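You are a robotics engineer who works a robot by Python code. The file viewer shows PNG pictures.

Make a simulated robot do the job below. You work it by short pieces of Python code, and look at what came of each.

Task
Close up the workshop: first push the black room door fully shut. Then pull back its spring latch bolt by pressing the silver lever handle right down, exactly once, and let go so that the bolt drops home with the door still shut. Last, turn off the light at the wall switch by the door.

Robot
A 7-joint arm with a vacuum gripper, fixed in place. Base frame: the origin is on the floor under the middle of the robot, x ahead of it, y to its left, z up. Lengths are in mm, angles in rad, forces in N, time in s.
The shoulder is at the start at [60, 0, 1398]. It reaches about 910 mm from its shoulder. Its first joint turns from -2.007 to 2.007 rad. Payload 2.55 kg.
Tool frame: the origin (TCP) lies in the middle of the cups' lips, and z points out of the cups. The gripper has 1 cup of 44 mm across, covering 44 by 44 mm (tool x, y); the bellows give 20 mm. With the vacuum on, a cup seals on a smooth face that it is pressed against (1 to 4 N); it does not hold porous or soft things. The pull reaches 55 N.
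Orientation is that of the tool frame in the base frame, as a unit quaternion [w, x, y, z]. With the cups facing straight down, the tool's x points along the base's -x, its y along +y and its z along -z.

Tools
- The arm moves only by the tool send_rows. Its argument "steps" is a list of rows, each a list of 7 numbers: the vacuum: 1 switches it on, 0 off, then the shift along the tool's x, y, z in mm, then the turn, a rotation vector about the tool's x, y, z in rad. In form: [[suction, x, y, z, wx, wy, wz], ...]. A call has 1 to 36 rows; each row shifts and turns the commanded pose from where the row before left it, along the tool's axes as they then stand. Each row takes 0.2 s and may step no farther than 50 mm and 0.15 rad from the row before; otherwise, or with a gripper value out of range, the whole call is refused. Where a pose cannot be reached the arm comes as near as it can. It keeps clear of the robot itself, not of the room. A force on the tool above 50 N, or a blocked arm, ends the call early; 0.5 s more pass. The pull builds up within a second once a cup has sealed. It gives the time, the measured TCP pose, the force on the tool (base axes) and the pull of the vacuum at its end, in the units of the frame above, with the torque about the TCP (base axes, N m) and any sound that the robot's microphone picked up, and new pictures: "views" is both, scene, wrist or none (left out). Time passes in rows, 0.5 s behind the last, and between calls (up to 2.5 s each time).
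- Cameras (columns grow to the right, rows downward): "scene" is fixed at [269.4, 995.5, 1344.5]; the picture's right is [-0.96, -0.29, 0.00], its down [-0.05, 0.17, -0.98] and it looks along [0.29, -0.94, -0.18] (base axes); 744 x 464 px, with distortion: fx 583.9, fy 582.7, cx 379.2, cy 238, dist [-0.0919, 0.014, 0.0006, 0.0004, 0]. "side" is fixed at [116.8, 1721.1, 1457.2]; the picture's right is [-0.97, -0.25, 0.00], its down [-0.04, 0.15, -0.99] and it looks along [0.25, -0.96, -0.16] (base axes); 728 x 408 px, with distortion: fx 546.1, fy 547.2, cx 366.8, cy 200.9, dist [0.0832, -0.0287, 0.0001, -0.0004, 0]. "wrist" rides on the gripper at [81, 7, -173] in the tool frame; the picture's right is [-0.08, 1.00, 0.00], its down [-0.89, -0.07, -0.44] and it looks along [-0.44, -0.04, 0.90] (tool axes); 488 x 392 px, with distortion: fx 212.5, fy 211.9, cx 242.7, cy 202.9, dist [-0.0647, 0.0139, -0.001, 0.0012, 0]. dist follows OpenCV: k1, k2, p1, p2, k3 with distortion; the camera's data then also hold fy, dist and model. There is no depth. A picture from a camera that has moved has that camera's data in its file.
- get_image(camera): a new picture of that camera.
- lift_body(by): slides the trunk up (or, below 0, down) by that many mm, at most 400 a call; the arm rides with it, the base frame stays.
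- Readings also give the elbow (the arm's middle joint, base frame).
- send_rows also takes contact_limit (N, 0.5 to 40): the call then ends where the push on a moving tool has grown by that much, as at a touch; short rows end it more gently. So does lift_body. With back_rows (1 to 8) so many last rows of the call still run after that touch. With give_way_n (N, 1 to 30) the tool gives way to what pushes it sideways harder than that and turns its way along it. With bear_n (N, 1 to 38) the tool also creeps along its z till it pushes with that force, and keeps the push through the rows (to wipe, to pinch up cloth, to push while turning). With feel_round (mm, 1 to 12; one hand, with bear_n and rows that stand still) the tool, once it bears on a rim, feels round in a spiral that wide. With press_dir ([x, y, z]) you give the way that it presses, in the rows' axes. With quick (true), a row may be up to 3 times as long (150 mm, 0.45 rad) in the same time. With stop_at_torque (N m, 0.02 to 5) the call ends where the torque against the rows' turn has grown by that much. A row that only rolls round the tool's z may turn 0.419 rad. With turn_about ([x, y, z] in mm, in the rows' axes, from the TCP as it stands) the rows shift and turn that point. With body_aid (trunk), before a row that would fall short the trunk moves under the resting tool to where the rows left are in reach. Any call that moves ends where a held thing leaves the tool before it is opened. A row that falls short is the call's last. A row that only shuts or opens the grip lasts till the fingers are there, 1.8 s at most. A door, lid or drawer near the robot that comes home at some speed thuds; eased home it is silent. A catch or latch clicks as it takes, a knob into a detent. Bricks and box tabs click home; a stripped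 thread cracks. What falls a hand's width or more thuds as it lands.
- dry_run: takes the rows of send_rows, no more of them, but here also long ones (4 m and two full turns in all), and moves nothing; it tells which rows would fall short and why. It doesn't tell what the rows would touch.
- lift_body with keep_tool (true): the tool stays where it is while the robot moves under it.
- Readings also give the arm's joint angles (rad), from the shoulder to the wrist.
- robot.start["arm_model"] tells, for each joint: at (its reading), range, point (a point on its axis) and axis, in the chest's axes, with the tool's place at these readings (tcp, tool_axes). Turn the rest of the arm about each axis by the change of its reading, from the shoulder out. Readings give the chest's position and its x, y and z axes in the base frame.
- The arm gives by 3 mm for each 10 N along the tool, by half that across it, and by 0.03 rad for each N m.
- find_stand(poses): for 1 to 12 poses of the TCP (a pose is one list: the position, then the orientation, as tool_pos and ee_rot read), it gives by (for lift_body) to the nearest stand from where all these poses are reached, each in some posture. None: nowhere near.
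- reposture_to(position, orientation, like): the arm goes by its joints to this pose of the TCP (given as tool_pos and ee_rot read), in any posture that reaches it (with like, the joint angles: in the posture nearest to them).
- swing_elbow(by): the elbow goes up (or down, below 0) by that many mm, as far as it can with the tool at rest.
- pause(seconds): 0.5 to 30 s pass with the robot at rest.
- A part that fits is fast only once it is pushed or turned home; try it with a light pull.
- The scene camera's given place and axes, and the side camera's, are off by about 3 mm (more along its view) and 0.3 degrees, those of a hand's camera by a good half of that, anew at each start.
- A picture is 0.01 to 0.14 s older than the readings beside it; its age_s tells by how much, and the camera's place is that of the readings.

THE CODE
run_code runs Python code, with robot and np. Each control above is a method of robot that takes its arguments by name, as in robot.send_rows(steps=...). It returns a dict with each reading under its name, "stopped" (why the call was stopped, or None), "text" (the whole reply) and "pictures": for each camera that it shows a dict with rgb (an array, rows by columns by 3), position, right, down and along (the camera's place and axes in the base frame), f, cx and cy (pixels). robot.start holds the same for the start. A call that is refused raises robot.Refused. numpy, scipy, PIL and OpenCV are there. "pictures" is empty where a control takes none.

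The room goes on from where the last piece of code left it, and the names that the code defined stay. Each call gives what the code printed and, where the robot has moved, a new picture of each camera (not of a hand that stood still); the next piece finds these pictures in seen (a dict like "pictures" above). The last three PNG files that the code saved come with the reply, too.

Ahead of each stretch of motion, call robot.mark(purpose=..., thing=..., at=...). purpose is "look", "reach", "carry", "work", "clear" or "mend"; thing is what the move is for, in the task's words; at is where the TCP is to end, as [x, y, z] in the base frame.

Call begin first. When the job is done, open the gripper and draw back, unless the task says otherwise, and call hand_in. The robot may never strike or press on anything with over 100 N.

Request:
begin()

```text
The code runs in /workdir/runs/start0.
t: 0.0
tool_pos: [396.4, -28.8, 1276.3]
ee_rot: [0.001, 0.0, 1.0, 0.001]
contact_force: [-0.1, -0.7, -0.3]
ft_torque: [0.0, 0.0, -0.02]
pull: 0.2
joint angles: [0.089, 0.099, -0.031, 2.138, 0.002, 0.934, -0.093]
elbow: [119.3, -6.7, 1707.5]
trunk travel left (down, up): [-950.0, 40.0]
chest position: [0.5, 1.1, 1398.5]
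chest axes: [[1.0, -0.0002, -0.0003], [0.0002, 1.0, -0.001], [0.0003, 0.001, 1.0]]
at 0 s; pictures: scene, wrist, side
```

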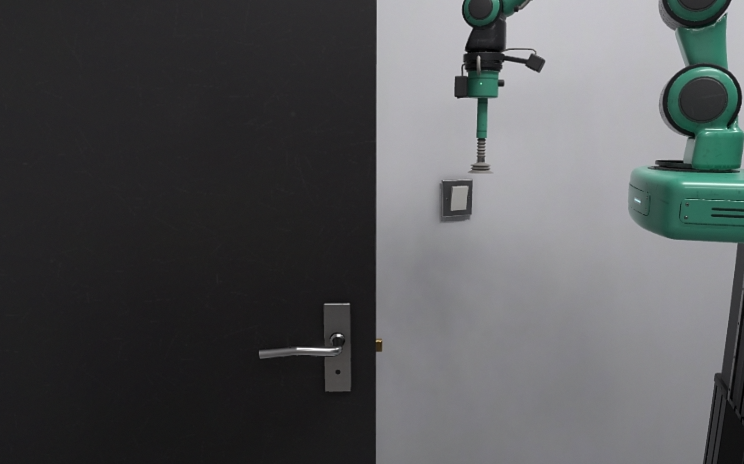

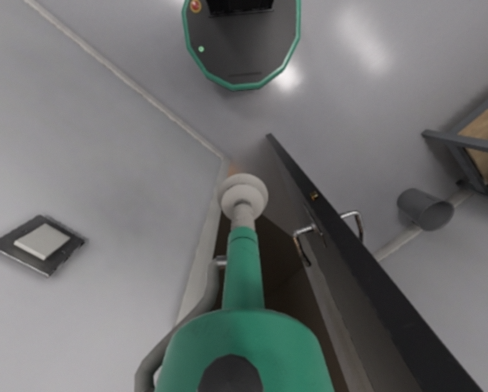

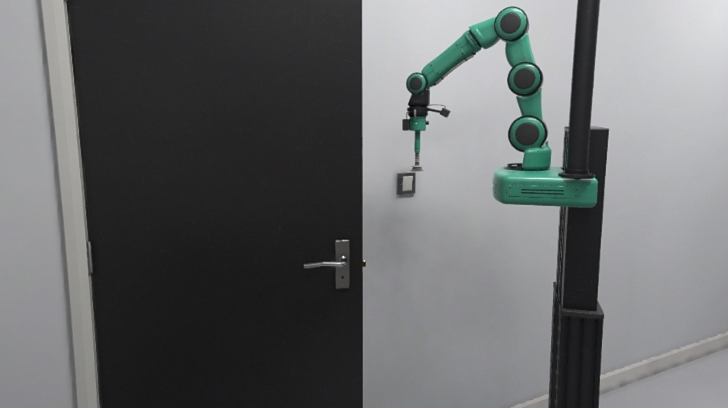

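```python
import cv2, json
from PIL import Image
s=robot.start
print({k:(v if k not in('pictures','text') else None) for k,v in s.items()})
for c,p in s['pictures'].items():
    print(c,{k:v for k,v in p.items() if k!='rgb'})
def up(img,name,box=None,k=3):
    im=Image.fromarray(img)
    if box: im=im.crop(box)
    im.resize((int(im.width*k),int(im.height*k)),Image.BICUBIC).save(name)
P0=s['pictures']
up(P0['wrist']['rgb'],'w.png',k=3)
up(P0['scene']['rgb'],'sc.png',k=2)
up(P0['side']['rgb'],'si.png',k=2)
```

```text
{'stopped': None, 'text': None, 't': 0.0, 'tool_pos': [396.4, -28.8, 1276.3], 'ee_rot': [0.001, 0.0, 1.0, 0.001], 'contact_force': [-0.1, -0.7, -0.3], 'ft_torque': [0.0, 0.0, -0.02], 'pull': 0.2, 'joint angles': [0.089, 0.099, -0.031, 2.138, 0.002, 0.934, -0.093], 'elbow': [119.3, -6.7, 1707.5], 'trunk travel left (down, up)': [-950.0, 40.0], 'chest position': [0.5, 1.1, 1398.5], 'chest axes': [[1.0, -0.0002, -0.0003], [0.0002, 1.0, -0.001], [0.0003, 0.001, 1.0]], 'pictures': None, 'arm_model': {'at': [0.08971, 0.09896, -0.03159, 2.13873, 0.00122, 0.9341, -0.09163], 'range': [[-1.95477, 1.95477], [-0.31416, 2.70526], [-0.45379, 1.65806], [0.03491, 2.56563], [-2.86234, 2.86234], [-2.00713, 0.95993], [-3.00197, 3.00197]], 'point': [[59.6, -1.3, -99.8], [59.5, -1.4, 0.2], [74.9, -2.9, 156.3], [120.9, -7.2, 310.5], [223.2, -16.4, 279.2], [395.6, -31.8, 151.6], [395.8, -31.6, 81.6]], 'axis': [[0.0003, 0.001, -1.0], [0.0896, 0.996, 0.001], [0.0896, 0.996, 0.001], [0.0896, 0.996, 0.001], [0.8019, -0.0715, -0.5932], [0.0904, 0.9959, 0.0021], [0.0018, 0.0019, -1.0]], 'slides': [False, False, False, False, False, False, False], 'tcp': [396.1, -31.2, -121.4], 'tool_axes': [[-1.0, -0.0012, -0.0018], [-0.0012, 1.0, 0.0019], [0.0018, 0.0019, -1.0]]}}
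scene {'position': array([ 269.4,  995.5, 1344.5]), 'right': array([-0.9556, -0.2947,  0.    ]), 'down': array([-0.0539,  0.1748, -0.9831]), 'along': array([ 0.2897, -0.9395, -0.1829]), 'f': 583.9, 'cx': 379.2, 'cy': 238.0, 'fy': 582.7, 'dist': array([-0.0919,  0.014 ,  0.0006,  0.0004,  0.    ]), 'model': 'radial', 'age_s': 0.1}
wrist {'position': array([ 317.4,  -22.8, 1448.1]), 'right': array([7.77e-02, 9.97e-01, 5.00e-04]), 'down': array([ 0.8921, -0.0697,  0.4463]), 'along': array([ 0.4451, -0.0342, -0.8949]), 'f': 212.5, 'cx': 242.7, 'cy': 202.9, 'fy': 211.9, 'dist': array([-0.0647,  0.0139, -0.001 ,  0.0012,  0.    ]), 'model': 'radial', 'age_s': 0.034}
side {'position': array([ 116.8, 1721.1, 1457.2]), 'right': array([-0.9683, -0.2496,  0.    ]), 'down': array([-0.0395,  0.1532, -0.9874]), 'along': array([ 0.2465, -0.9561, -0.1582]), 'f': 546.1, 'cx': 366.8, 'cy': 200.9, 'fy': 547.2, 'dist': array([ 0.0832, -0.0287,  0.0001, -0.0004,  0.    ]), 'model': 'radial', 'age_s': 0.084}
at 0 s; pictures: w.png, sc.png, si.png
```

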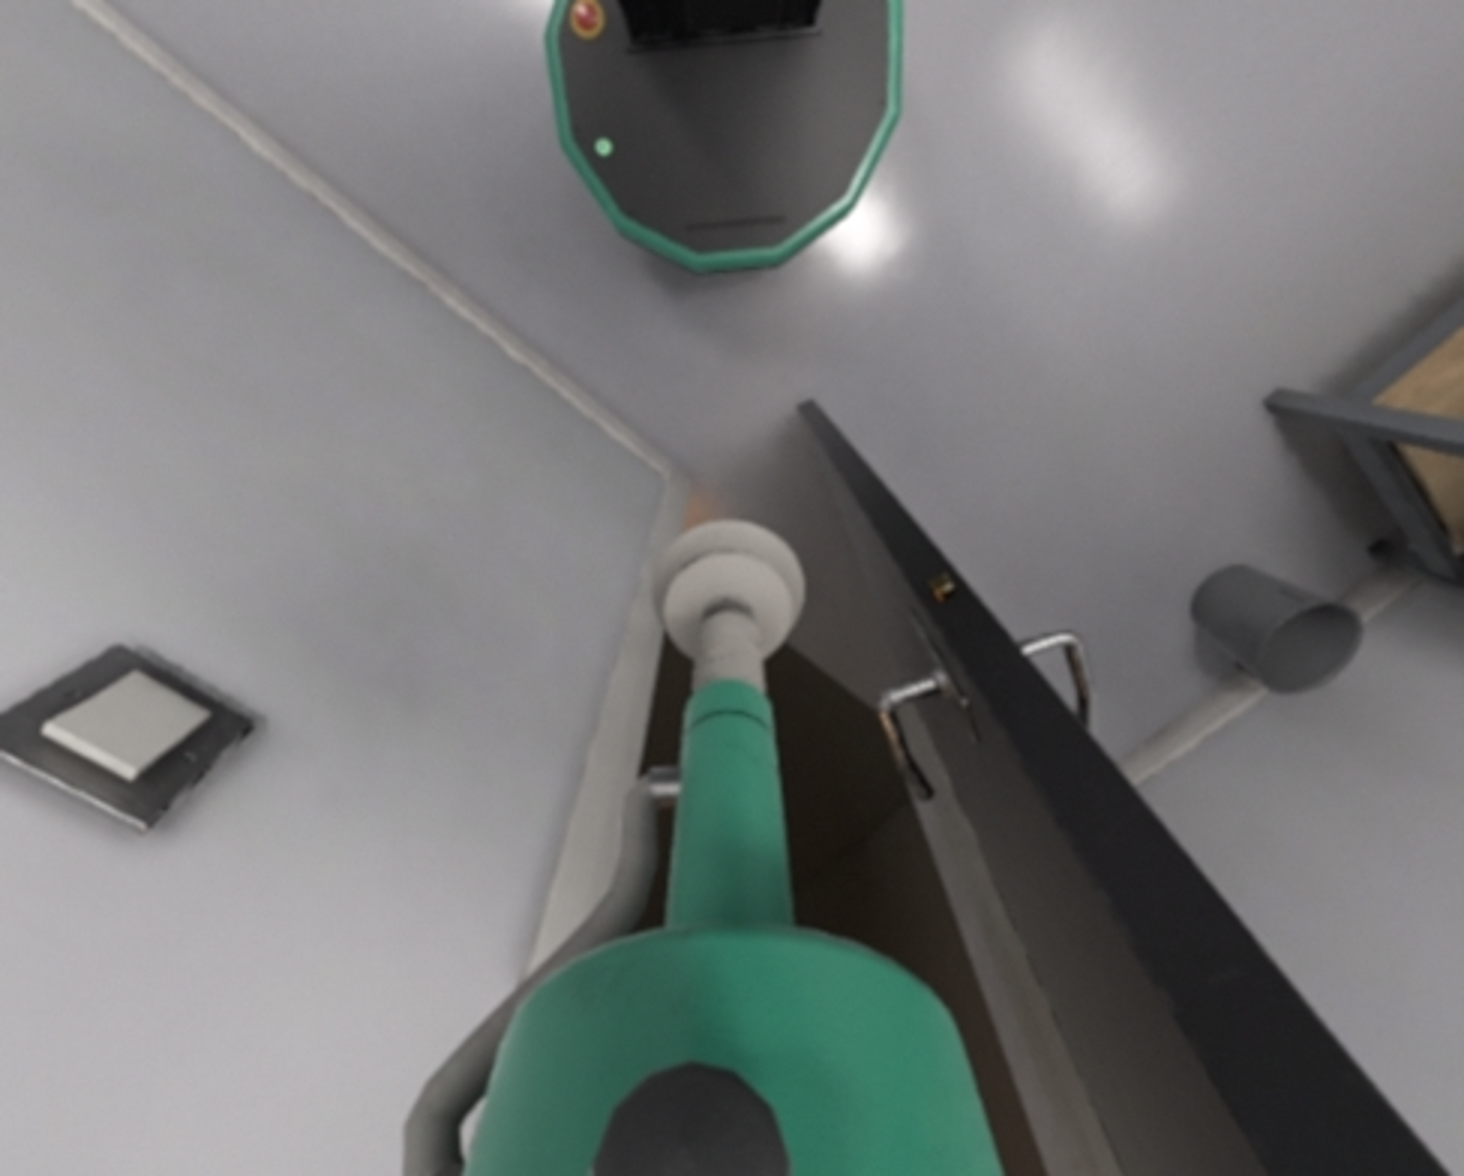

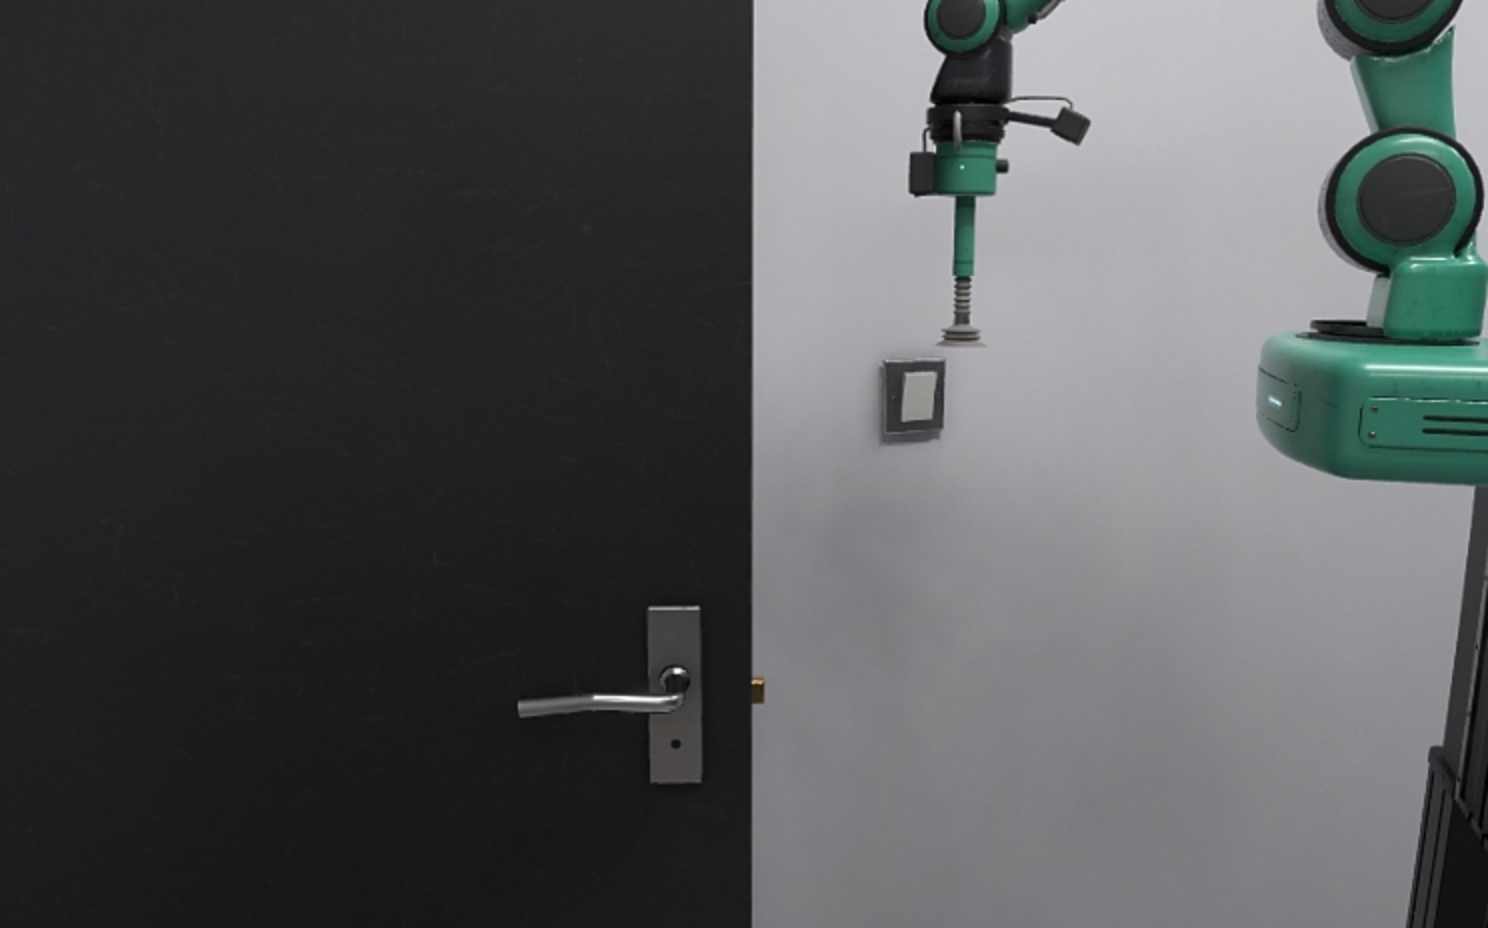

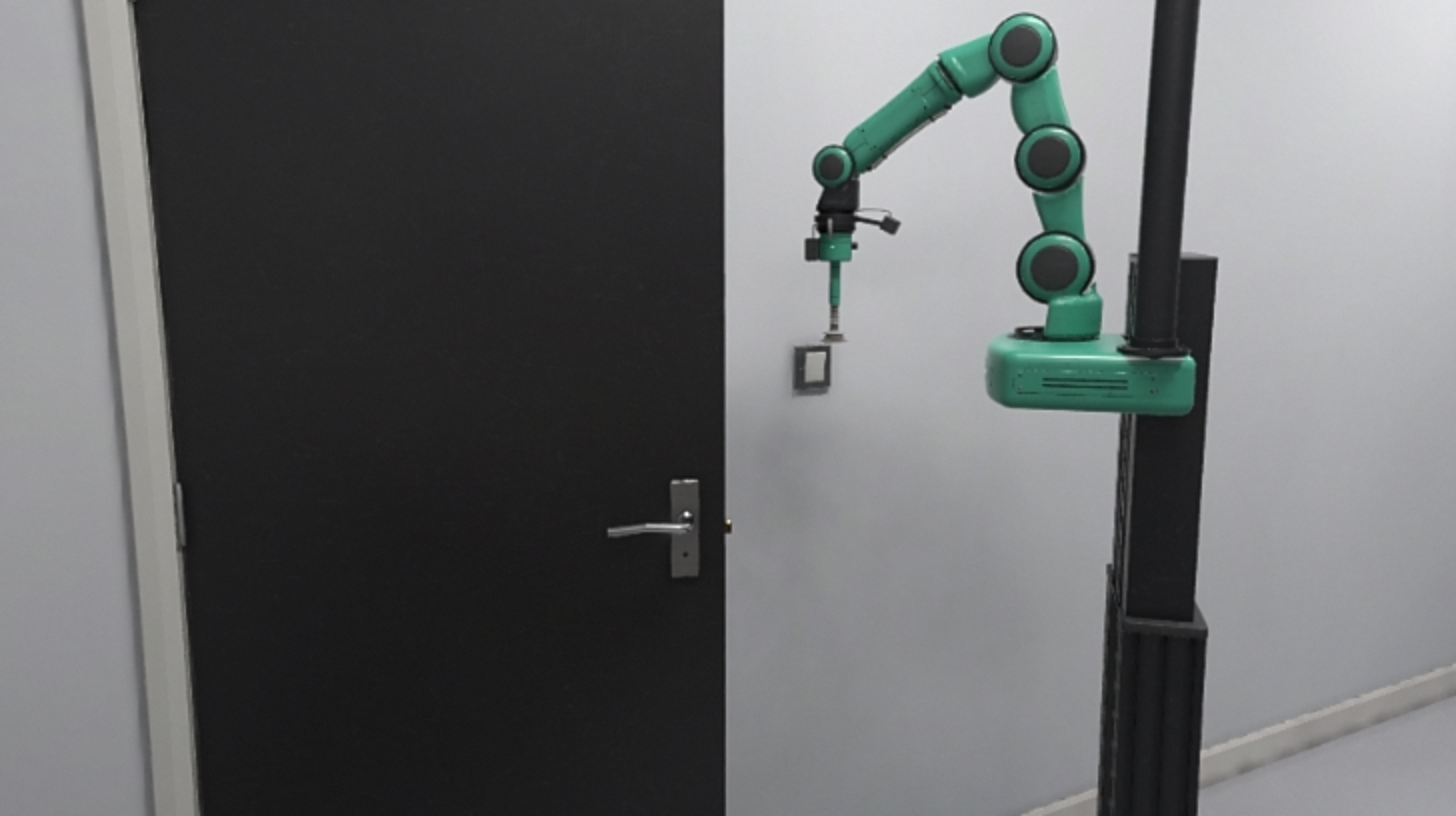

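```python
def K(p): return np.array([[p['f'],0,p['cx']],[0,p.get('fy',p['f']),p['cy']],[0,0,1.]])
def Rc(p): return np.array([p['right'],p['down'],p['along']],float)
def ray(p,uv):
    x=cv2.undistortPointsIter(np.array([[uv]],float),K(p),np.array(p['dist'],float),None,None,(3,100,1e-9))[0,0]
    d=Rc(p).T@np.array([x[0],x[1],1.]); return np.array(p['position'],float),d/np.linalg.norm(d)
def proj(p,X):
    X=np.atleast_2d(np.array(X,float)); Y=(X-p['position'])@Rc(p).T
    return cv2.projectPoints(Y,np.zeros(3),np.zeros(3),K(p),np.array(p['dist'],float))[0][:,0]
def tri(obs):
    A=np.zeros((3,3));b=np.zeros(3)
    for p,uv in obs:
        o,d=ray(p,uv);M=np.eye(3)-np.outer(d,d);A+=M;b+=M@o
    X=np.linalg.solve(A,b)
    return X.round(1),[ (proj(p,X)[0]-uv).round(1).tolist() for p,uv in obs]
def onplane(p,uv,P,n):
    o,d=ray(p,uv);n=np.array(n,float);return o+d*((np.array(P)-o)@n)/(d@n)
def zoom(img,box,k=8,gain=1.0,step=10):
    from PIL import ImageDraw
    a=np.clip(255*(img/255.)**(1/gain),0,255).astype(np.uint8)
    im=Image.fromarray(a).crop(box); im=im.resize((im.width*k,im.height*k),Image.BICUBIC)
    d=ImageDraw.Draw(im)
    for x in range((box[0]//step+1)*step,box[2],step):
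        X=(x-box[0]+.5)*k; d.line([X,0,X,8],fill=(255,255,0)); d.text((X+2,8),str(x),fill=(255,255,0))
        for y in range((box[1]//step+1)*step,box[3],step):
            Y=(y-box[1]+.5)*k; d.ellipse([X-1,Y-1,X+1,Y+1],fill=(255,0,0))
    for y in range((box[1]//step+1)*step,box[3],step):
        Y=(y-box[1]+.5)*k; d.line([0,Y,8,Y],fill=(255,255,0)); d.text((10,Y-5),str(y),fill=(255,255,0))
    return im
zoom(P0['scene']['rgb'],(245,290,395,405),8,1.5).save('a.png')
zoom(P0['side']['rgb'],(290,225,380,300),12,1.5).save('b.png')
zoom(P0['wrist']['rgb'],(255,120,385,290),7,1.5).save('c.png')
```

```text
at 0 s; pictures: a.png, b.png, c.png
```

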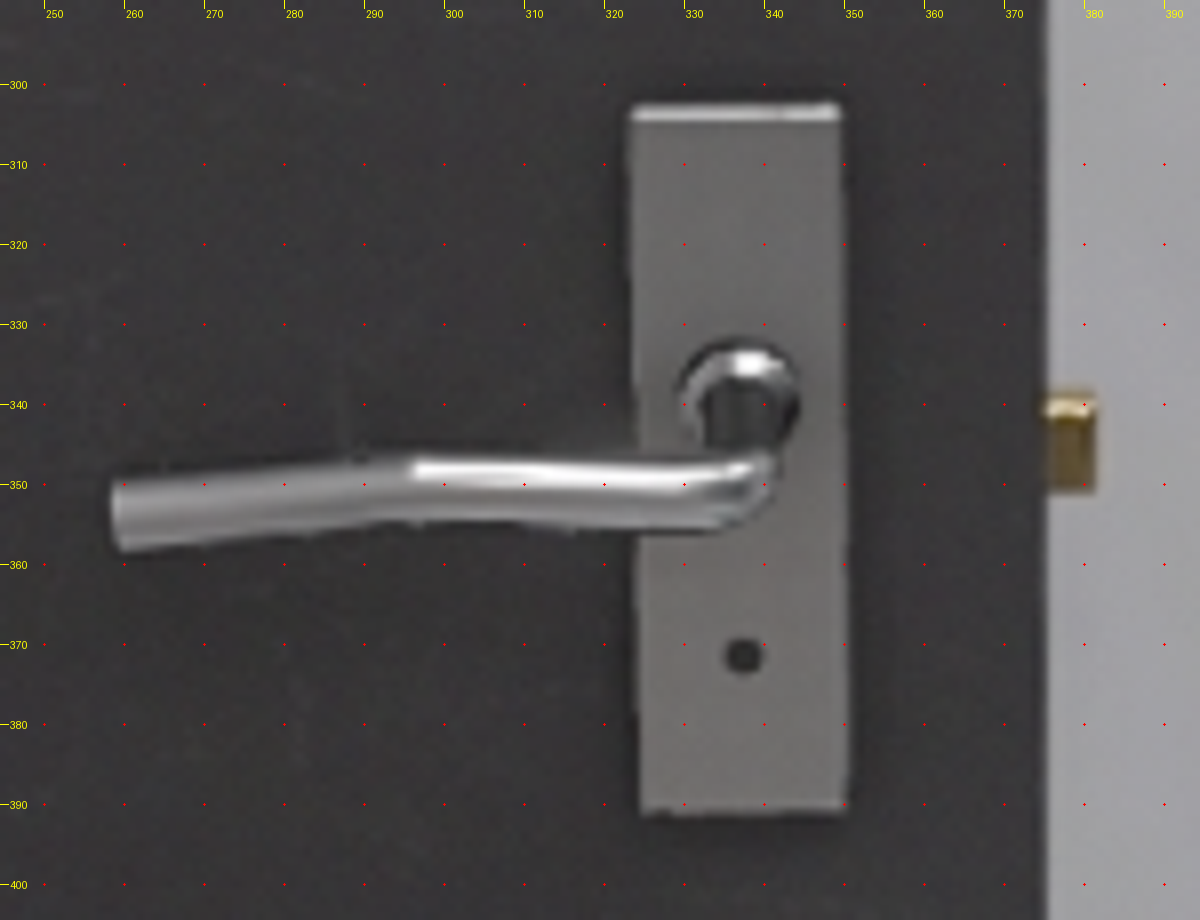

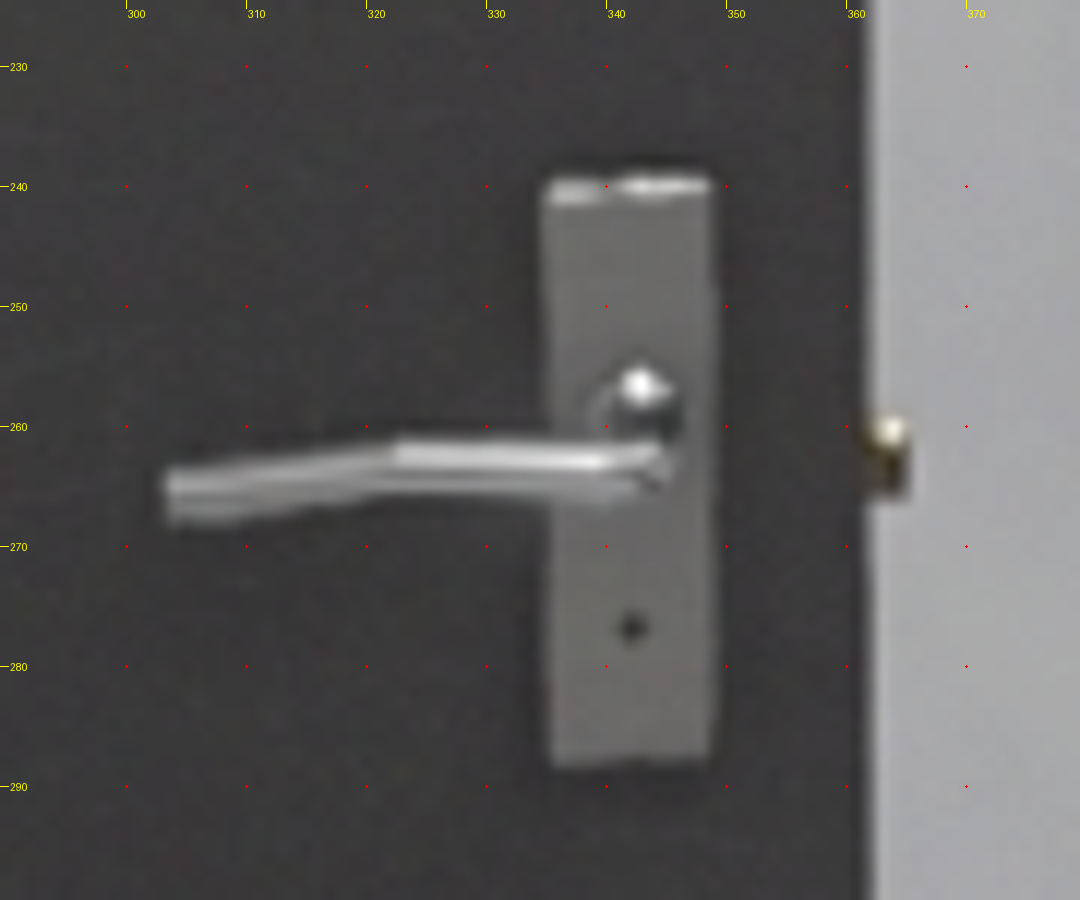

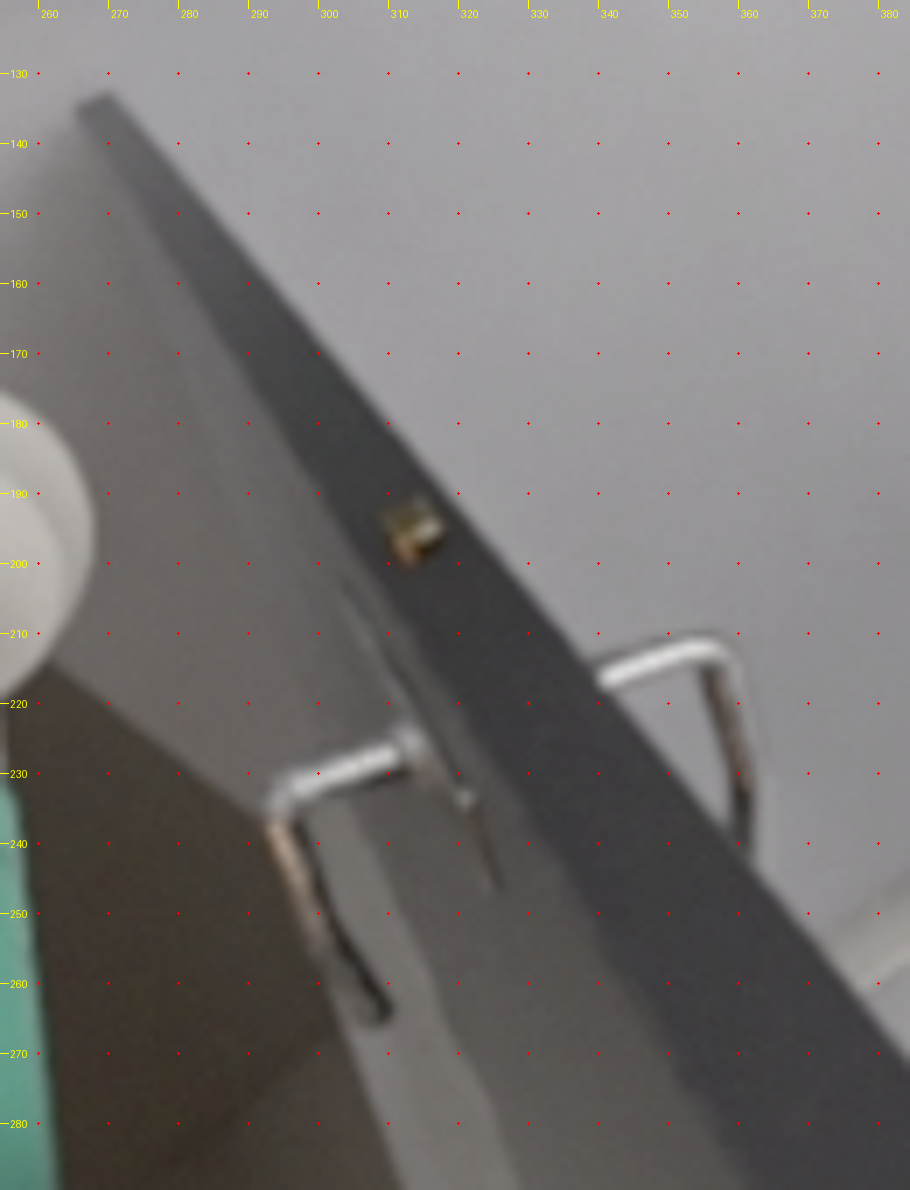

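```python
sc,si,w=P0['scene'],P0['side'],P0['wrist']
print('latch',tri([(sc,(378.5,345)),(si,(363.5,262.7)),(w,(313.5,195))]))
print('handle elbow',tri([(sc,(336,351)),(si,(343,264)),(w,(356,213))]))
print('keyhole',tri([(sc,(337.4,371.5)),(si,(342.1,276.8))]))
print('tip',tri([(sc,(258.5,354)),(si,(303.2,266))]))
for uv in [(270,132.5),(265.3,135)]: print('door bottom',onplane(w,uv,[0,0,8],[0,0,1]))
for uv in [(33,0),(100,56),(170,113),(222,155),(229,158),(380,259),(415,232),(465,194)]: print('skirt',uv,onplane(w,uv,[0,0,0],[0,0,1]).round(),onplane(w,uv,[0,0,80],[0,0,1]).round())
zoom(P0['scene']['rgb'],(430,150,500,230),12,1.2).save('a.png')
zoom(P0['side']['rgb'],(385,155,435,205),16,1.2).save('b.png')
zoom(P0['wrist']['rgb'],(0,200,100,290),10,1.2).save('c.png')
```

```text
latch (array([537. , 127.7, 997.1]), [[0.7, -0.4], [0.4, 0.6], [0.2, 1.1]])
handle elbow (array([ 576.2,  223.8, 1018.5]), [[-0.6, -0.6], [-0.3, -0.1], [-0.2, -0.8]])
keyhole (array([591. , 180.9, 965.1]), [[-0.3, -0.2], [0.2, 0.1]])
tip (array([ 684.2,  264.5, 1015.4]), [[-0.2, -0.3], [0.1, 0.2]])
door bottom [533.59863092 139.89806494   8.        ]
door bottom [547.28898598 108.69453791   8.        ]
skirt (33, 0) [ -280. -1122.     0.] [ -247. -1061.    80.]
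skirt (100, 56) [   7. -842.    0.] [  24. -797.   80.]
skirt (170, 113) [ 361. -491.    0.] [ 358. -466.   80.]
skirt (222, 155) [ 659. -191.    0.] [ 640. -182.   80.]
skirt (229, 158) [ 684. -146.    0.] [ 664. -139.   80.]
skirt (380, 259) [1705. 1119.    0.] [1628. 1056.   80.]
skirt (415, 232) [1431. 1364.    0.] [1369. 1287.   80.]
skirt (465, 194) [1098. 1676.    0.] [1055. 1582.   80.]
at 0 s; pictures: a.png, b.png, c.png
```

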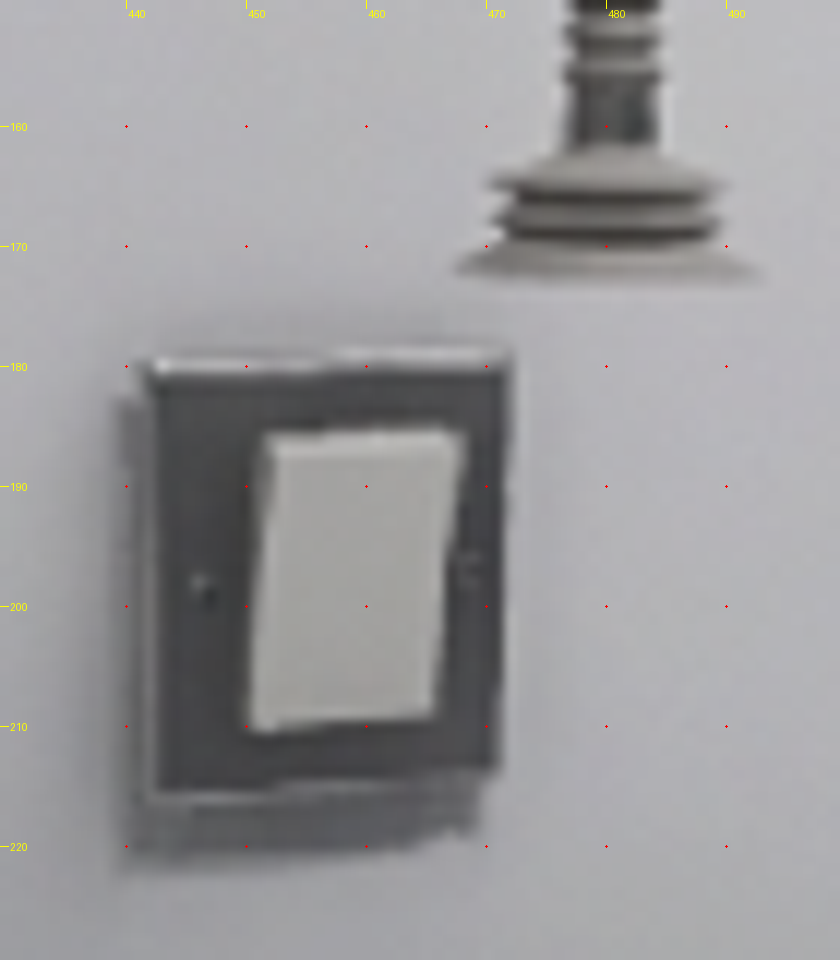

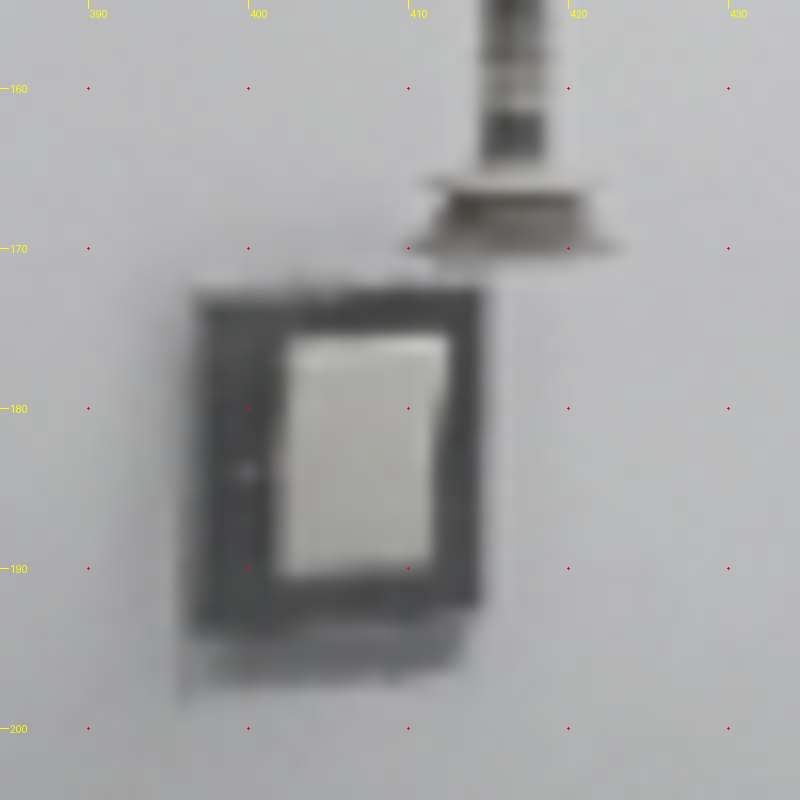

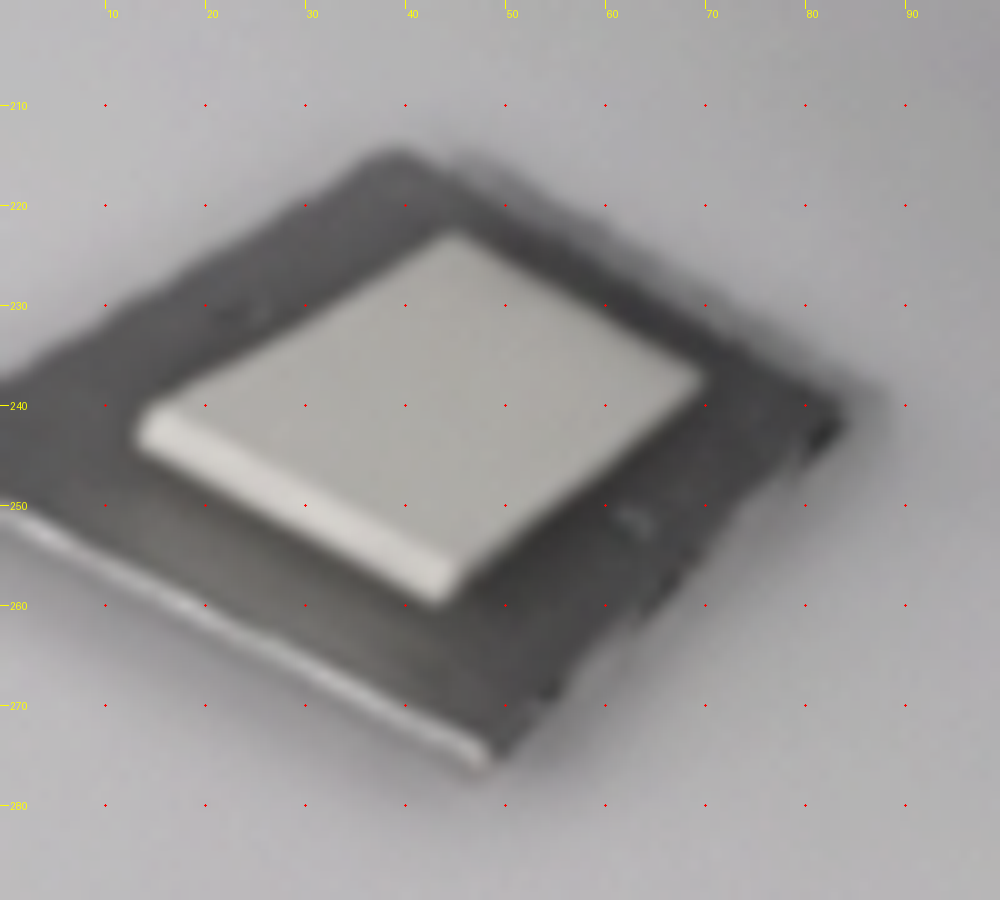

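```python
print('rock TL',tri([(sc,(452,187.7)),(si,(402.7,177)),(w,(45.5,255.5))]))
print('rock TR',tri([(sc,(468,187)),(si,(412.5,176.6)),(w,(15.5,239.7))]))
print('rock BL',tri([(sc,(450.3,210.3)),(si,(401.8,190.5)),(w,(70,237.3))]))
print('rock BR',tri([(sc,(465.5,209)),(si,(411.4,190)),(w,(45,222.5))]))
print('plate TL',tri([(sc,(442.3,180.7)),(si,(396.7,172.8)),(w,(49,274))]))
print('plate BL',tri([(sc,(442.3,215.7)),(si,(396.5,194.3)),(w,(83.5,240))]))
print('plate BR',tri([(sc,(471,213.8)),(si,(414.5,192.6)),(w,(39,214))]))
print('tcp proj',proj(sc,s['tool_pos']),proj(si,s['tool_pos']),proj(w,s['tool_pos']))
zoom(P0['side']['rgb'],(30,0,130,408),3,1.5,20).save('a.png')
zoom(P0['side']['rgb'],(55,225,115,295),12,1.5).save('b.png')
zoom(P0['wrist']['rgb'],(160,130,380,392),4,1.5,20).save('c.png')
```

```text
rock TL (array([ 503.3, -336.3, 1213.5]), [[0.5, -0.2], [0.3, 0.5], [0.2, 1.9]])
rock TR (array([ 471.2, -368.2, 1213.1]), [[0.5, -0.1], [0.2, 0.3], [0.2, 1.4]])
rock BL (array([ 506.5, -337.1, 1160.9]), [[0.4, -0.3], [0.3, 0.5], [0.2, 1.4]])
rock BR (array([ 475. , -368.9, 1160.4]), [[0.8, -0.0], [0.2, 0.3], [0.4, 1.7]])
plate TL (array([ 525.2, -328.4, 1229.7]), [[0.3, -0.2], [0.4, 0.5], [-0.0, 1.9]])
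plate BL (array([ 524. , -328.8, 1147.4]), [[0.2, 0.2], [0.7, 0.3], [0.3, 2.0]])
plate BR (array([ 464.7, -386.5, 1147.6]), [[0.6, -0.3], [0.4, 0.4], [0.5, 1.8]])
tcp proj [[482.9627595  169.84348767]] [[418.05401486 169.81091042]] [[242.77934498 196.42302998]]
at 0 s; pictures: a.png, b.png, c.png
```

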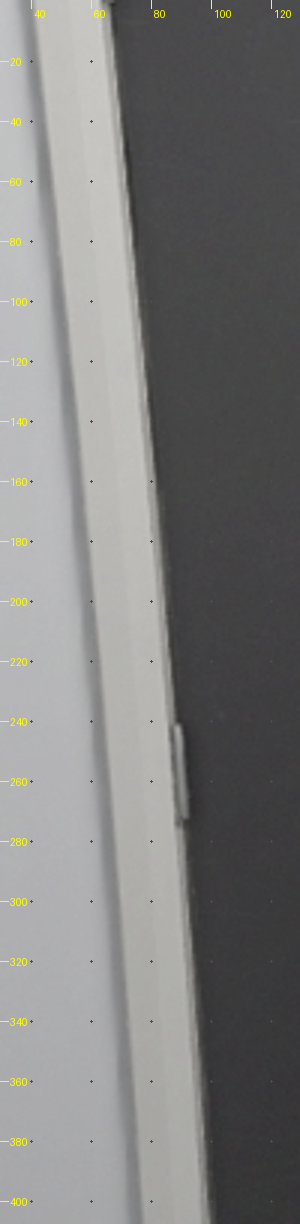

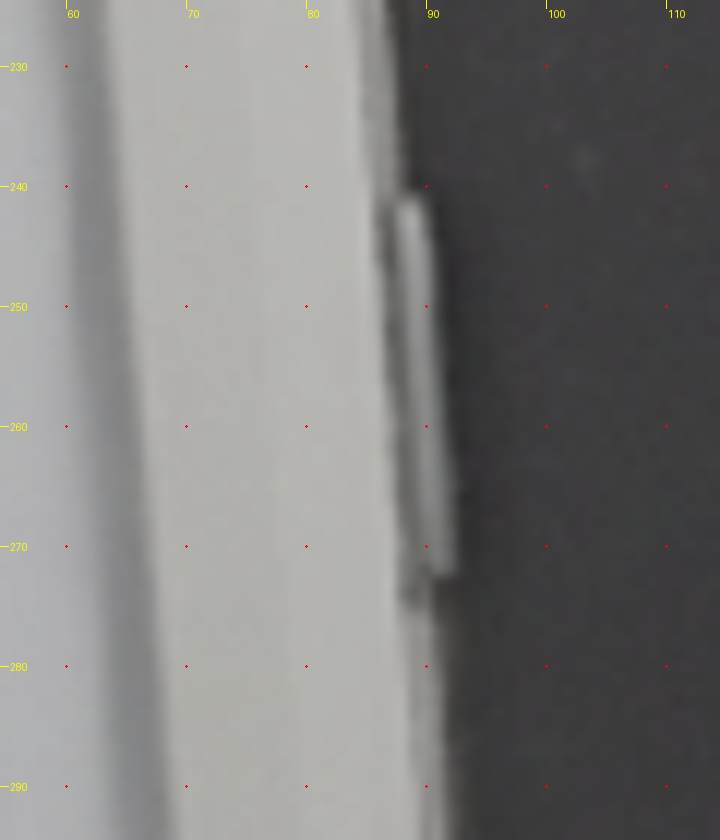

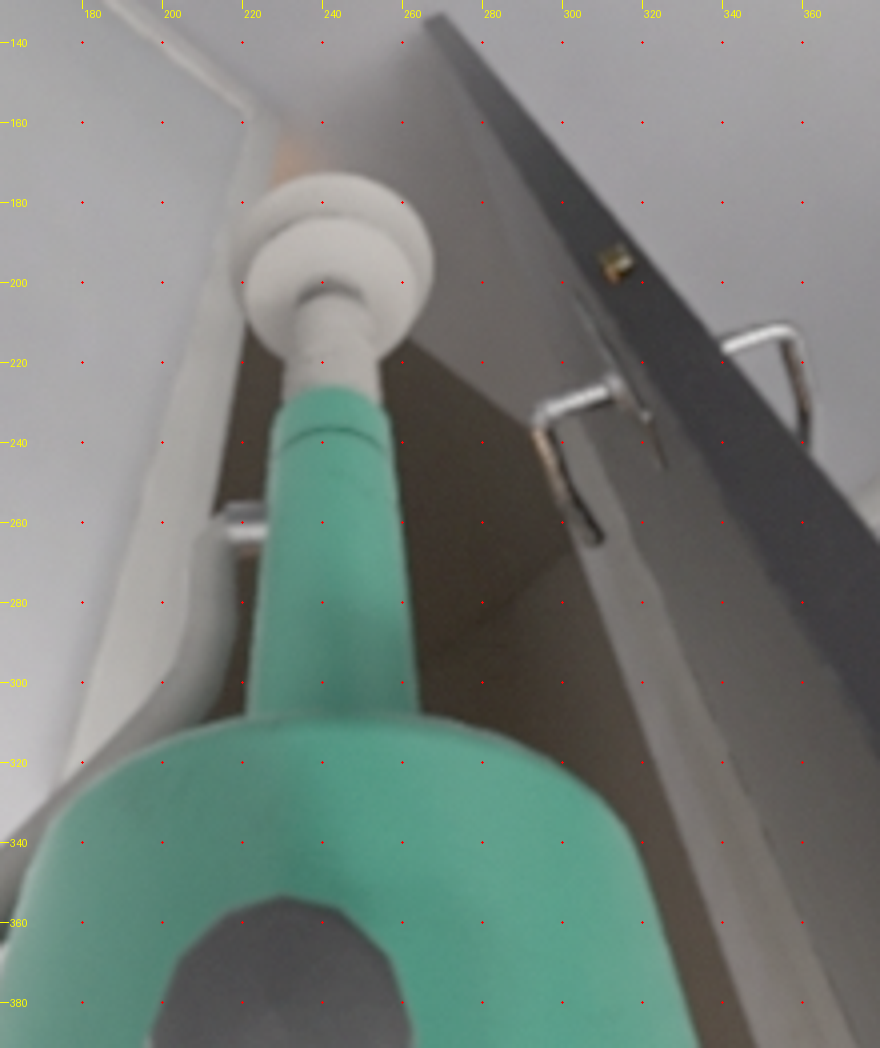

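```python
from scipy.spatial.transform import Rotation as Ro
from scipy.optimize import least_squares
def corr(p,x):
    q=dict(p); R=Rc(p); u,_,vt=np.linalg.svd(R); R=u@vt
    q['position']=np.array(p['position'],float)+R.T@x[:3]
    R2=Ro.from_rotvec(x[3:]).as_matrix()@R
    q['right'],q['down'],q['along']=R2; return q
OBS={ # name: list of (cam, picture, uv)
'latch':[('scene',sc,(378.5,345)),('side',si,(363.5,262.7)),('wrist',w,(313.5,195))],
'elbow':[('scene',sc,(336,351)),('side',si,(343,264)),('wrist',w,(356,213))],
'key':[('scene',sc,(337.4,371.5)),('side',si,(342.1,276.8))],
'tip':[('scene',sc,(258.5,354)),('side',si,(303.2,266))],
'rTL':[('scene',sc,(452,187.7)),('side',si,(402.7,177)),('wrist',w,(45.5,255.5))],
'rTR':[('scene',sc,(468,187)),('side',si,(412.5,176.6)),('wrist',w,(15.5,239.7))],
'rBL':[('scene',sc,(450.3,210.3)),('side',si,(401.8,190.5)),('wrist',w,(70,237.3))],
'rBR':[('scene',sc,(465.5,209)),('side',si,(411.4,190)),('wrist',w,(45,222.5))],
'pTL':[('scene',sc,(442.3,180.7)),('side',si,(396.7,172.8)),('wrist',w,(49,274))],
'pBL':[('scene',sc,(442.3,215.7)),('side',si,(396.5,194.3)),('wrist',w,(83.5,240))],
'pBR':[('scene',sc,(471,213.8)),('side',si,(414.5,192.6)),('wrist',w,(39,214))],
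'hTL':[('scene',sc,(323.2,304.5)),('side',si,(334.8,241.2))],
'hTR':[('scene',sc,(349.7,304.5)),('side',si,(348.8,240.7))],
'hBL':[('scene',sc,(324.5,391.4)),('side',si,(335.4,288.4))],
'hBR':[('scene',sc,(350.5,391)),('side',si,(348.8,287.7))],
}
KNOWN=[('scene',sc,(480.2,172.3),s['tool_pos']),('side',si,(416.4,170.2),s['tool_pos'])]
CI={'scene':0,'side':1,'wrist':2}
def bundle():
    names=list(OBS); X0=np.concatenate([tri([(p,uv) for c,p,uv in OBS[n]])[0] for n in names])
    sig=np.array([3,3,5,.005,.005,.005]*2+[1.7,1.7,2.5,.003,.003,.003])
    def f(x):
        r=list(x[:18]/sig)
        for i,n in enumerate(names):
            for c,p,uv in OBS[n]: r+=list((proj(corr(p,x[6*CI[c]:6*CI[c]+6]),x[18+3*i:21+3*i])[0]-uv)/.6)
        for c,p,uv,X in KNOWN: r+=list((proj(corr(p,x[6*CI[c]:6*CI[c]+6]),X)[0]-uv)/.6)
        return np.array(r)
    o=least_squares(f,np.r_[np.zeros(18),X0],x_scale=np.r_[sig,np.ones(len(X0))])
    return o.x[:18].reshape(3,6),{n:o.x[18+3*i:21+3*i] for i,n in enumerate(names)},o.cost
CX,PT,cost=bundle()
np.set_printoptions(suppress=True,precision=3)
print(CX,cost)
for n in PT: print(n,PT[n].round(1))
def C(c,p): return corr(p,CX[CI[c]])
wc=C('wrist',w); sic=C('side',si); scc=C('scene',sc)
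# door free edge (outer corner): the wrist's edge line against the scene's edge plane
o,d1=ray(scc,(375.4,100));_,d2=ray(scc,(375.4,400)); n=np.cross(d1,d2)
for uv in [(270.5,133),(300,167.5),(339,214.5),(380,266)]: print('edge',onplane(wc,uv,o,n).round(1))
for off in (-830,-845,-860): print(off,onplane(sic,(89.8,257),[0,off,0],[-1,1,0]).round(1))
zoom(P0['wrist']['rgb'],(205,160,280,235),12,1.0).save('c.png')
```

```text
[[ 0.515 -2.134 -0.875 -0.002 -0.004 -0.001]
 [ 0.078 -0.202 -0.096 -0.001 -0.003 -0.002]
 [-0.005 -0.124  0.012 -0.     0.001  0.002]] 6.859321072629268
latch [533.8 125.9 999.8]
elbow [ 572.8  221.5 1021.1]
key [589.7 172.  965.1]
tip [ 681.8  260.2 1017.4]
rTL [ 496.9 -328.9 1218.2]
rTR [ 465.6 -359.9 1218.3]
rBL [ 500.8 -331.4 1165.8]
rBR [ 469.6 -362.5 1165.5]
pTL [ 518.2 -320.6 1234.3]
pBL [ 517.4 -322.8 1152.6]
pBR [ 459.4 -380.4 1152.5]
hTL [ 613.8  167.5 1074.3]
hTR [ 569.9  165.  1077.6]
hBL [612.  173.7 927.8]
hBR [571.9 160.5 928.4]
edge [536.2 141.3   3.9]
edge [533.7 146.4 782. ]
edge [ 532.9  147.8 1093. ]
edge [ 532.9  147.5 1235.4]
-830 [1257.4  427.4 1053.7]
-845 [1264.4  419.4 1051.2]
-860 [1271.4  411.4 1048.7]
at 0 s; pictures: c.png
```

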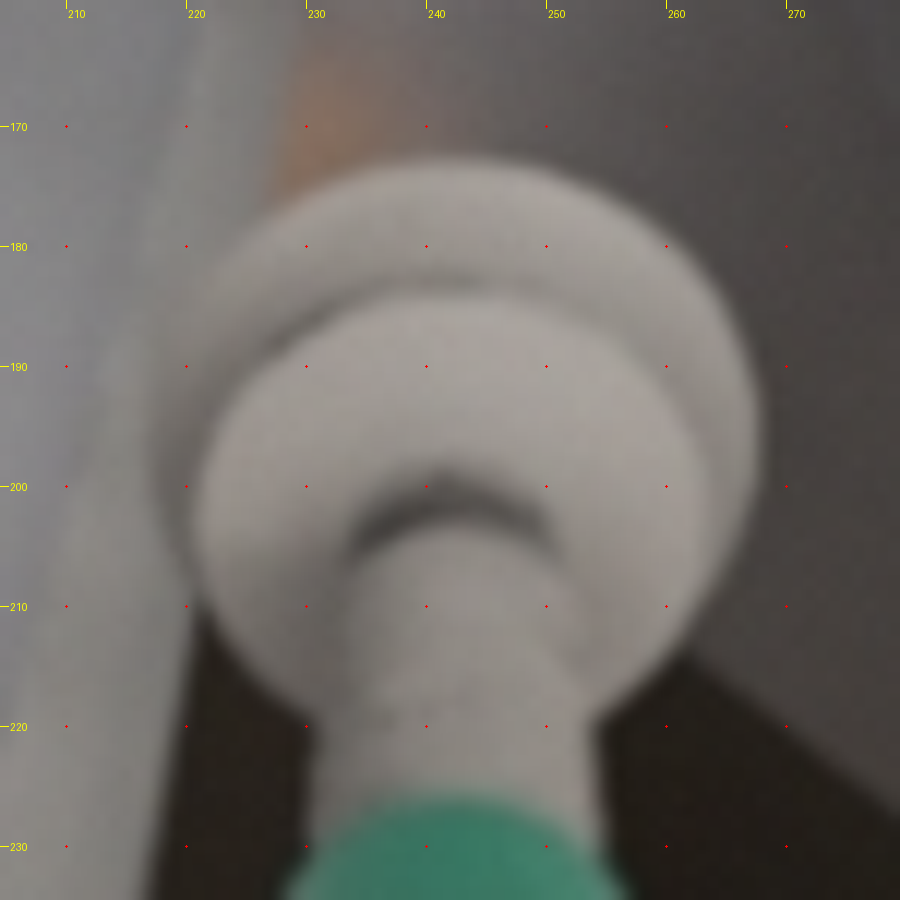

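```python
AM=s['arm_model']; q0=np.array(AM['at']); AX=np.array(AM['axis']); AX/=np.linalg.norm(AX,axis=1)[:,None]; AP=np.array(AM['point']); RG=np.array(AM['range'])
T0R=Ro.from_matrix(np.array(AM['tool_axes']).T).as_matrix()
def fk(q,cz=1398.5):
    R=np.eye(3);t=np.array([.5,1.1,cz]);pts=[]
    for i in range(7):
        pts.append(R@AP[i]+t)
        Ri=Ro.from_rotvec(AX[i]*(q[i]-q0[i])).as_matrix()
        t=t+R@(AP[i]-Ri@AP[i]);R=R@Ri
    return R@np.array(AM['tcp'])+t,R@T0R,np.array(pts)
def ik(p,R,qs,cz,wq=1.):
    def f(q):
        a,b,_=fk(q,cz); return np.r_[a-p,300*Ro.from_matrix(b@R.T).as_rotvec(),wq*(q-qs)]
    o=least_squares(f,np.clip(qs,RG[:,0]+.01,RG[:,1]-.01),bounds=(RG[:,0],RG[:,1])); return o.x,np.linalg.norm(o.fun[:6])
def quat(R): x=Ro.from_matrix(R).as_quat(); return [float(x[3]),*map(float,x[:3])]
def mat(q): return Ro.from_quat([q[1],q[2],q[3],q[0]]).as_matrix()
def toolR(az,pitch=0,roll=0):
    a,p=np.radians([az,pitch]); z=np.array([np.cos(a)*np.cos(p),np.sin(a)*np.cos(p),-np.sin(p)]); y=np.array([-np.sin(a),np.cos(a),0]); x=np.cross(y,z)
    return np.c_[x,y,z]@Ro.from_rotvec([0,0,np.radians(roll)]).as_matrix()
H=np.array([1262.,420,0]); WD=778.
def dpt(ang,r,out,z):
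    a=np.radians(ang);u=np.array([np.cos(a),np.sin(a),0]);n=np.array([-np.sin(a),np.cos(a),0]); return H-u*r+n*out+[0,0,z]
poses={'pre':(dpt(20.5,690,50,1130),toolR(-60)),'touch':(dpt(20.5,690,0,1130),toolR(-60)),'mid':(dpt(33,690,0,1130),toolR(-55)),'shut':(dpt(45,690,-20,1130),toolR(-45)),
'lev':(dpt(45,625,8,1045),toolR(-45)),'levd':(dpt(45,645,8,950),toolR(-45)),'swpre':(np.array([481-50,-344+50,1205.]),toolR(-45)),'sw':(np.array([481+15,-344-15,1205.]),toolR(-45))}
for cz in (1250,1150,1050,1000):
    print(cz); qs=np.array([-.7,.6,.3,1.2,-1.5,-1.6,1.5])
    for k,(p,R) in poses.items():
        best=min([ik(p,R,qq,cz) for qq in (qs,qs*[1,1,1,1,-1,1,-1])],key=lambda t:round(t[1])); qs=best[0]
        print(' ',k,p.round(),best[0].round(2),round(best[1],1))
print(robot.find_stand(poses=[list(map(float,p))+quat(R) for p,R in poses.values()])['text'])
```

```text
1250
  pre [ 598.  225. 1130.] [-0.85  1.45  0.06  0.54  1.73 -1.86 -1.07] 0.0
  touch [ 616.  178. 1130.] [-0.78  1.27  0.18  0.73  1.72 -1.78 -0.95] 0.0
  mid [ 683.   44. 1130.] [-0.52  1.01  0.33  1.04  1.51 -1.51 -0.76] 0.0
  shut [ 788.  -82. 1130.] [-0.2   1.04  0.32  0.99  1.14 -1.17 -0.7 ] 0.0
  lev [ 814.  -16. 1045.] [-0.31  1.59  0.05  0.55  1.28 -1.19 -0.89] 0.0
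  levd [800. -30. 950.] [-0.29  2.05 -0.22  0.34  1.27 -1.15 -0.91] 6.9
  swpre [ 431. -294. 1205.] [ 0.15  2.35 -0.45  0.03  1.04 -1.46 -0.96] 334.5
  sw [ 496. -359. 1205.] [ 0.31  2.26 -0.45  0.03  1.   -1.14 -0.97] 280.8
1150
  pre [ 598.  225. 1130.] [-0.85  1.18  0.12  0.66  1.7  -1.88 -1.16] 0.0
  touch [ 616.  178. 1130.] [-0.78  1.03  0.21  0.83  1.69 -1.8  -1.06] 0.0
  mid [ 683.   44. 1130.] [-0.52  0.78  0.34  1.11  1.51 -1.5  -0.9 ] 0.0
  shut [ 788.  -82. 1130.] [-0.2   0.81  0.33  1.07  1.2  -1.12 -0.84] 0.0
  lev [ 814.  -16. 1045.] [-0.31  1.21  0.2   0.76  1.28 -1.18 -0.91] 0.0
  levd [800. -30. 950.] [-0.29  1.41  0.22  0.67  1.23 -1.21 -0.79] 0.0
  swpre [ 431. -294. 1205.] [ 0.51 -0.19  0.23  2.57  0.31 -1.06 -0.16] 0.0
  sw [ 496. -359. 1205.] [ 0.6   0.07  0.21  2.27  0.22 -0.99 -0.12] 0.0
1050
  pre [ 598.  225. 1130.] [-0.86  1.08  0.06  0.64  1.64 -1.9  -1.35] 0.0
  touch [ 616.  178. 1130.] [-0.78  0.91  0.15  0.83  1.65 -1.82 -1.25] 0.0
  mid [ 683.   44. 1130.] [-0.52  0.65  0.27  1.13  1.53 -1.49 -1.09] 0.0
  shut [ 788.  -82. 1130.] [-0.21  0.68  0.26  1.08  1.29 -1.06 -1.05] 0.0
  lev [ 814.  -16. 1045.] [-0.31  1.    0.2   0.85  1.34 -1.15 -1.04] 0.0
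  levd [800. -30. 950.] [-0.29  1.09  0.29  0.86  1.25 -1.19 -0.84] 0.0
  swpre [ 431. -294. 1205.] [ 0.51 -0.31 -0.07  2.57  0.45 -0.67 -0.37] 1.0
  sw [ 496. -359. 1205.] [ 0.6  -0.03 -0.05  2.29  0.31 -0.67 -0.24] 0.0
1000
  pre [ 598.  225. 1130.] [-0.86  1.09 -0.02  0.57  1.59 -1.9  -1.5 ] 0.0
  touch [ 616.  178. 1130.] [-0.78  0.9   0.08  0.79  1.62 -1.82 -1.37] 0.0
  mid [ 683.   44. 1130.] [-0.52  0.62  0.21  1.11  1.54 -1.49 -1.21] 0.0
  shut [ 788.  -82. 1130.] [-0.21  0.65  0.19  1.06  1.35 -1.03 -1.17] 0.0
  lev [ 814.  -16. 1045.] [-0.31  0.94  0.16  0.86  1.37 -1.13 -1.14] 0.0
  levd [800. -30. 950.] [-0.29  0.98  0.27  0.92  1.27 -1.17 -0.9 ] 0.0
  swpre [ 431. -294. 1205.] [ 0.51 -0.31 -0.23  2.53  0.59 -0.5  -0.54] 0.0
  sw [ 496. -359. 1205.] [ 0.6  -0.02 -0.21  2.27  0.39 -0.51 -0.35] 0.0
by: None
at 0 s; pictures: scene, wrist, side
```

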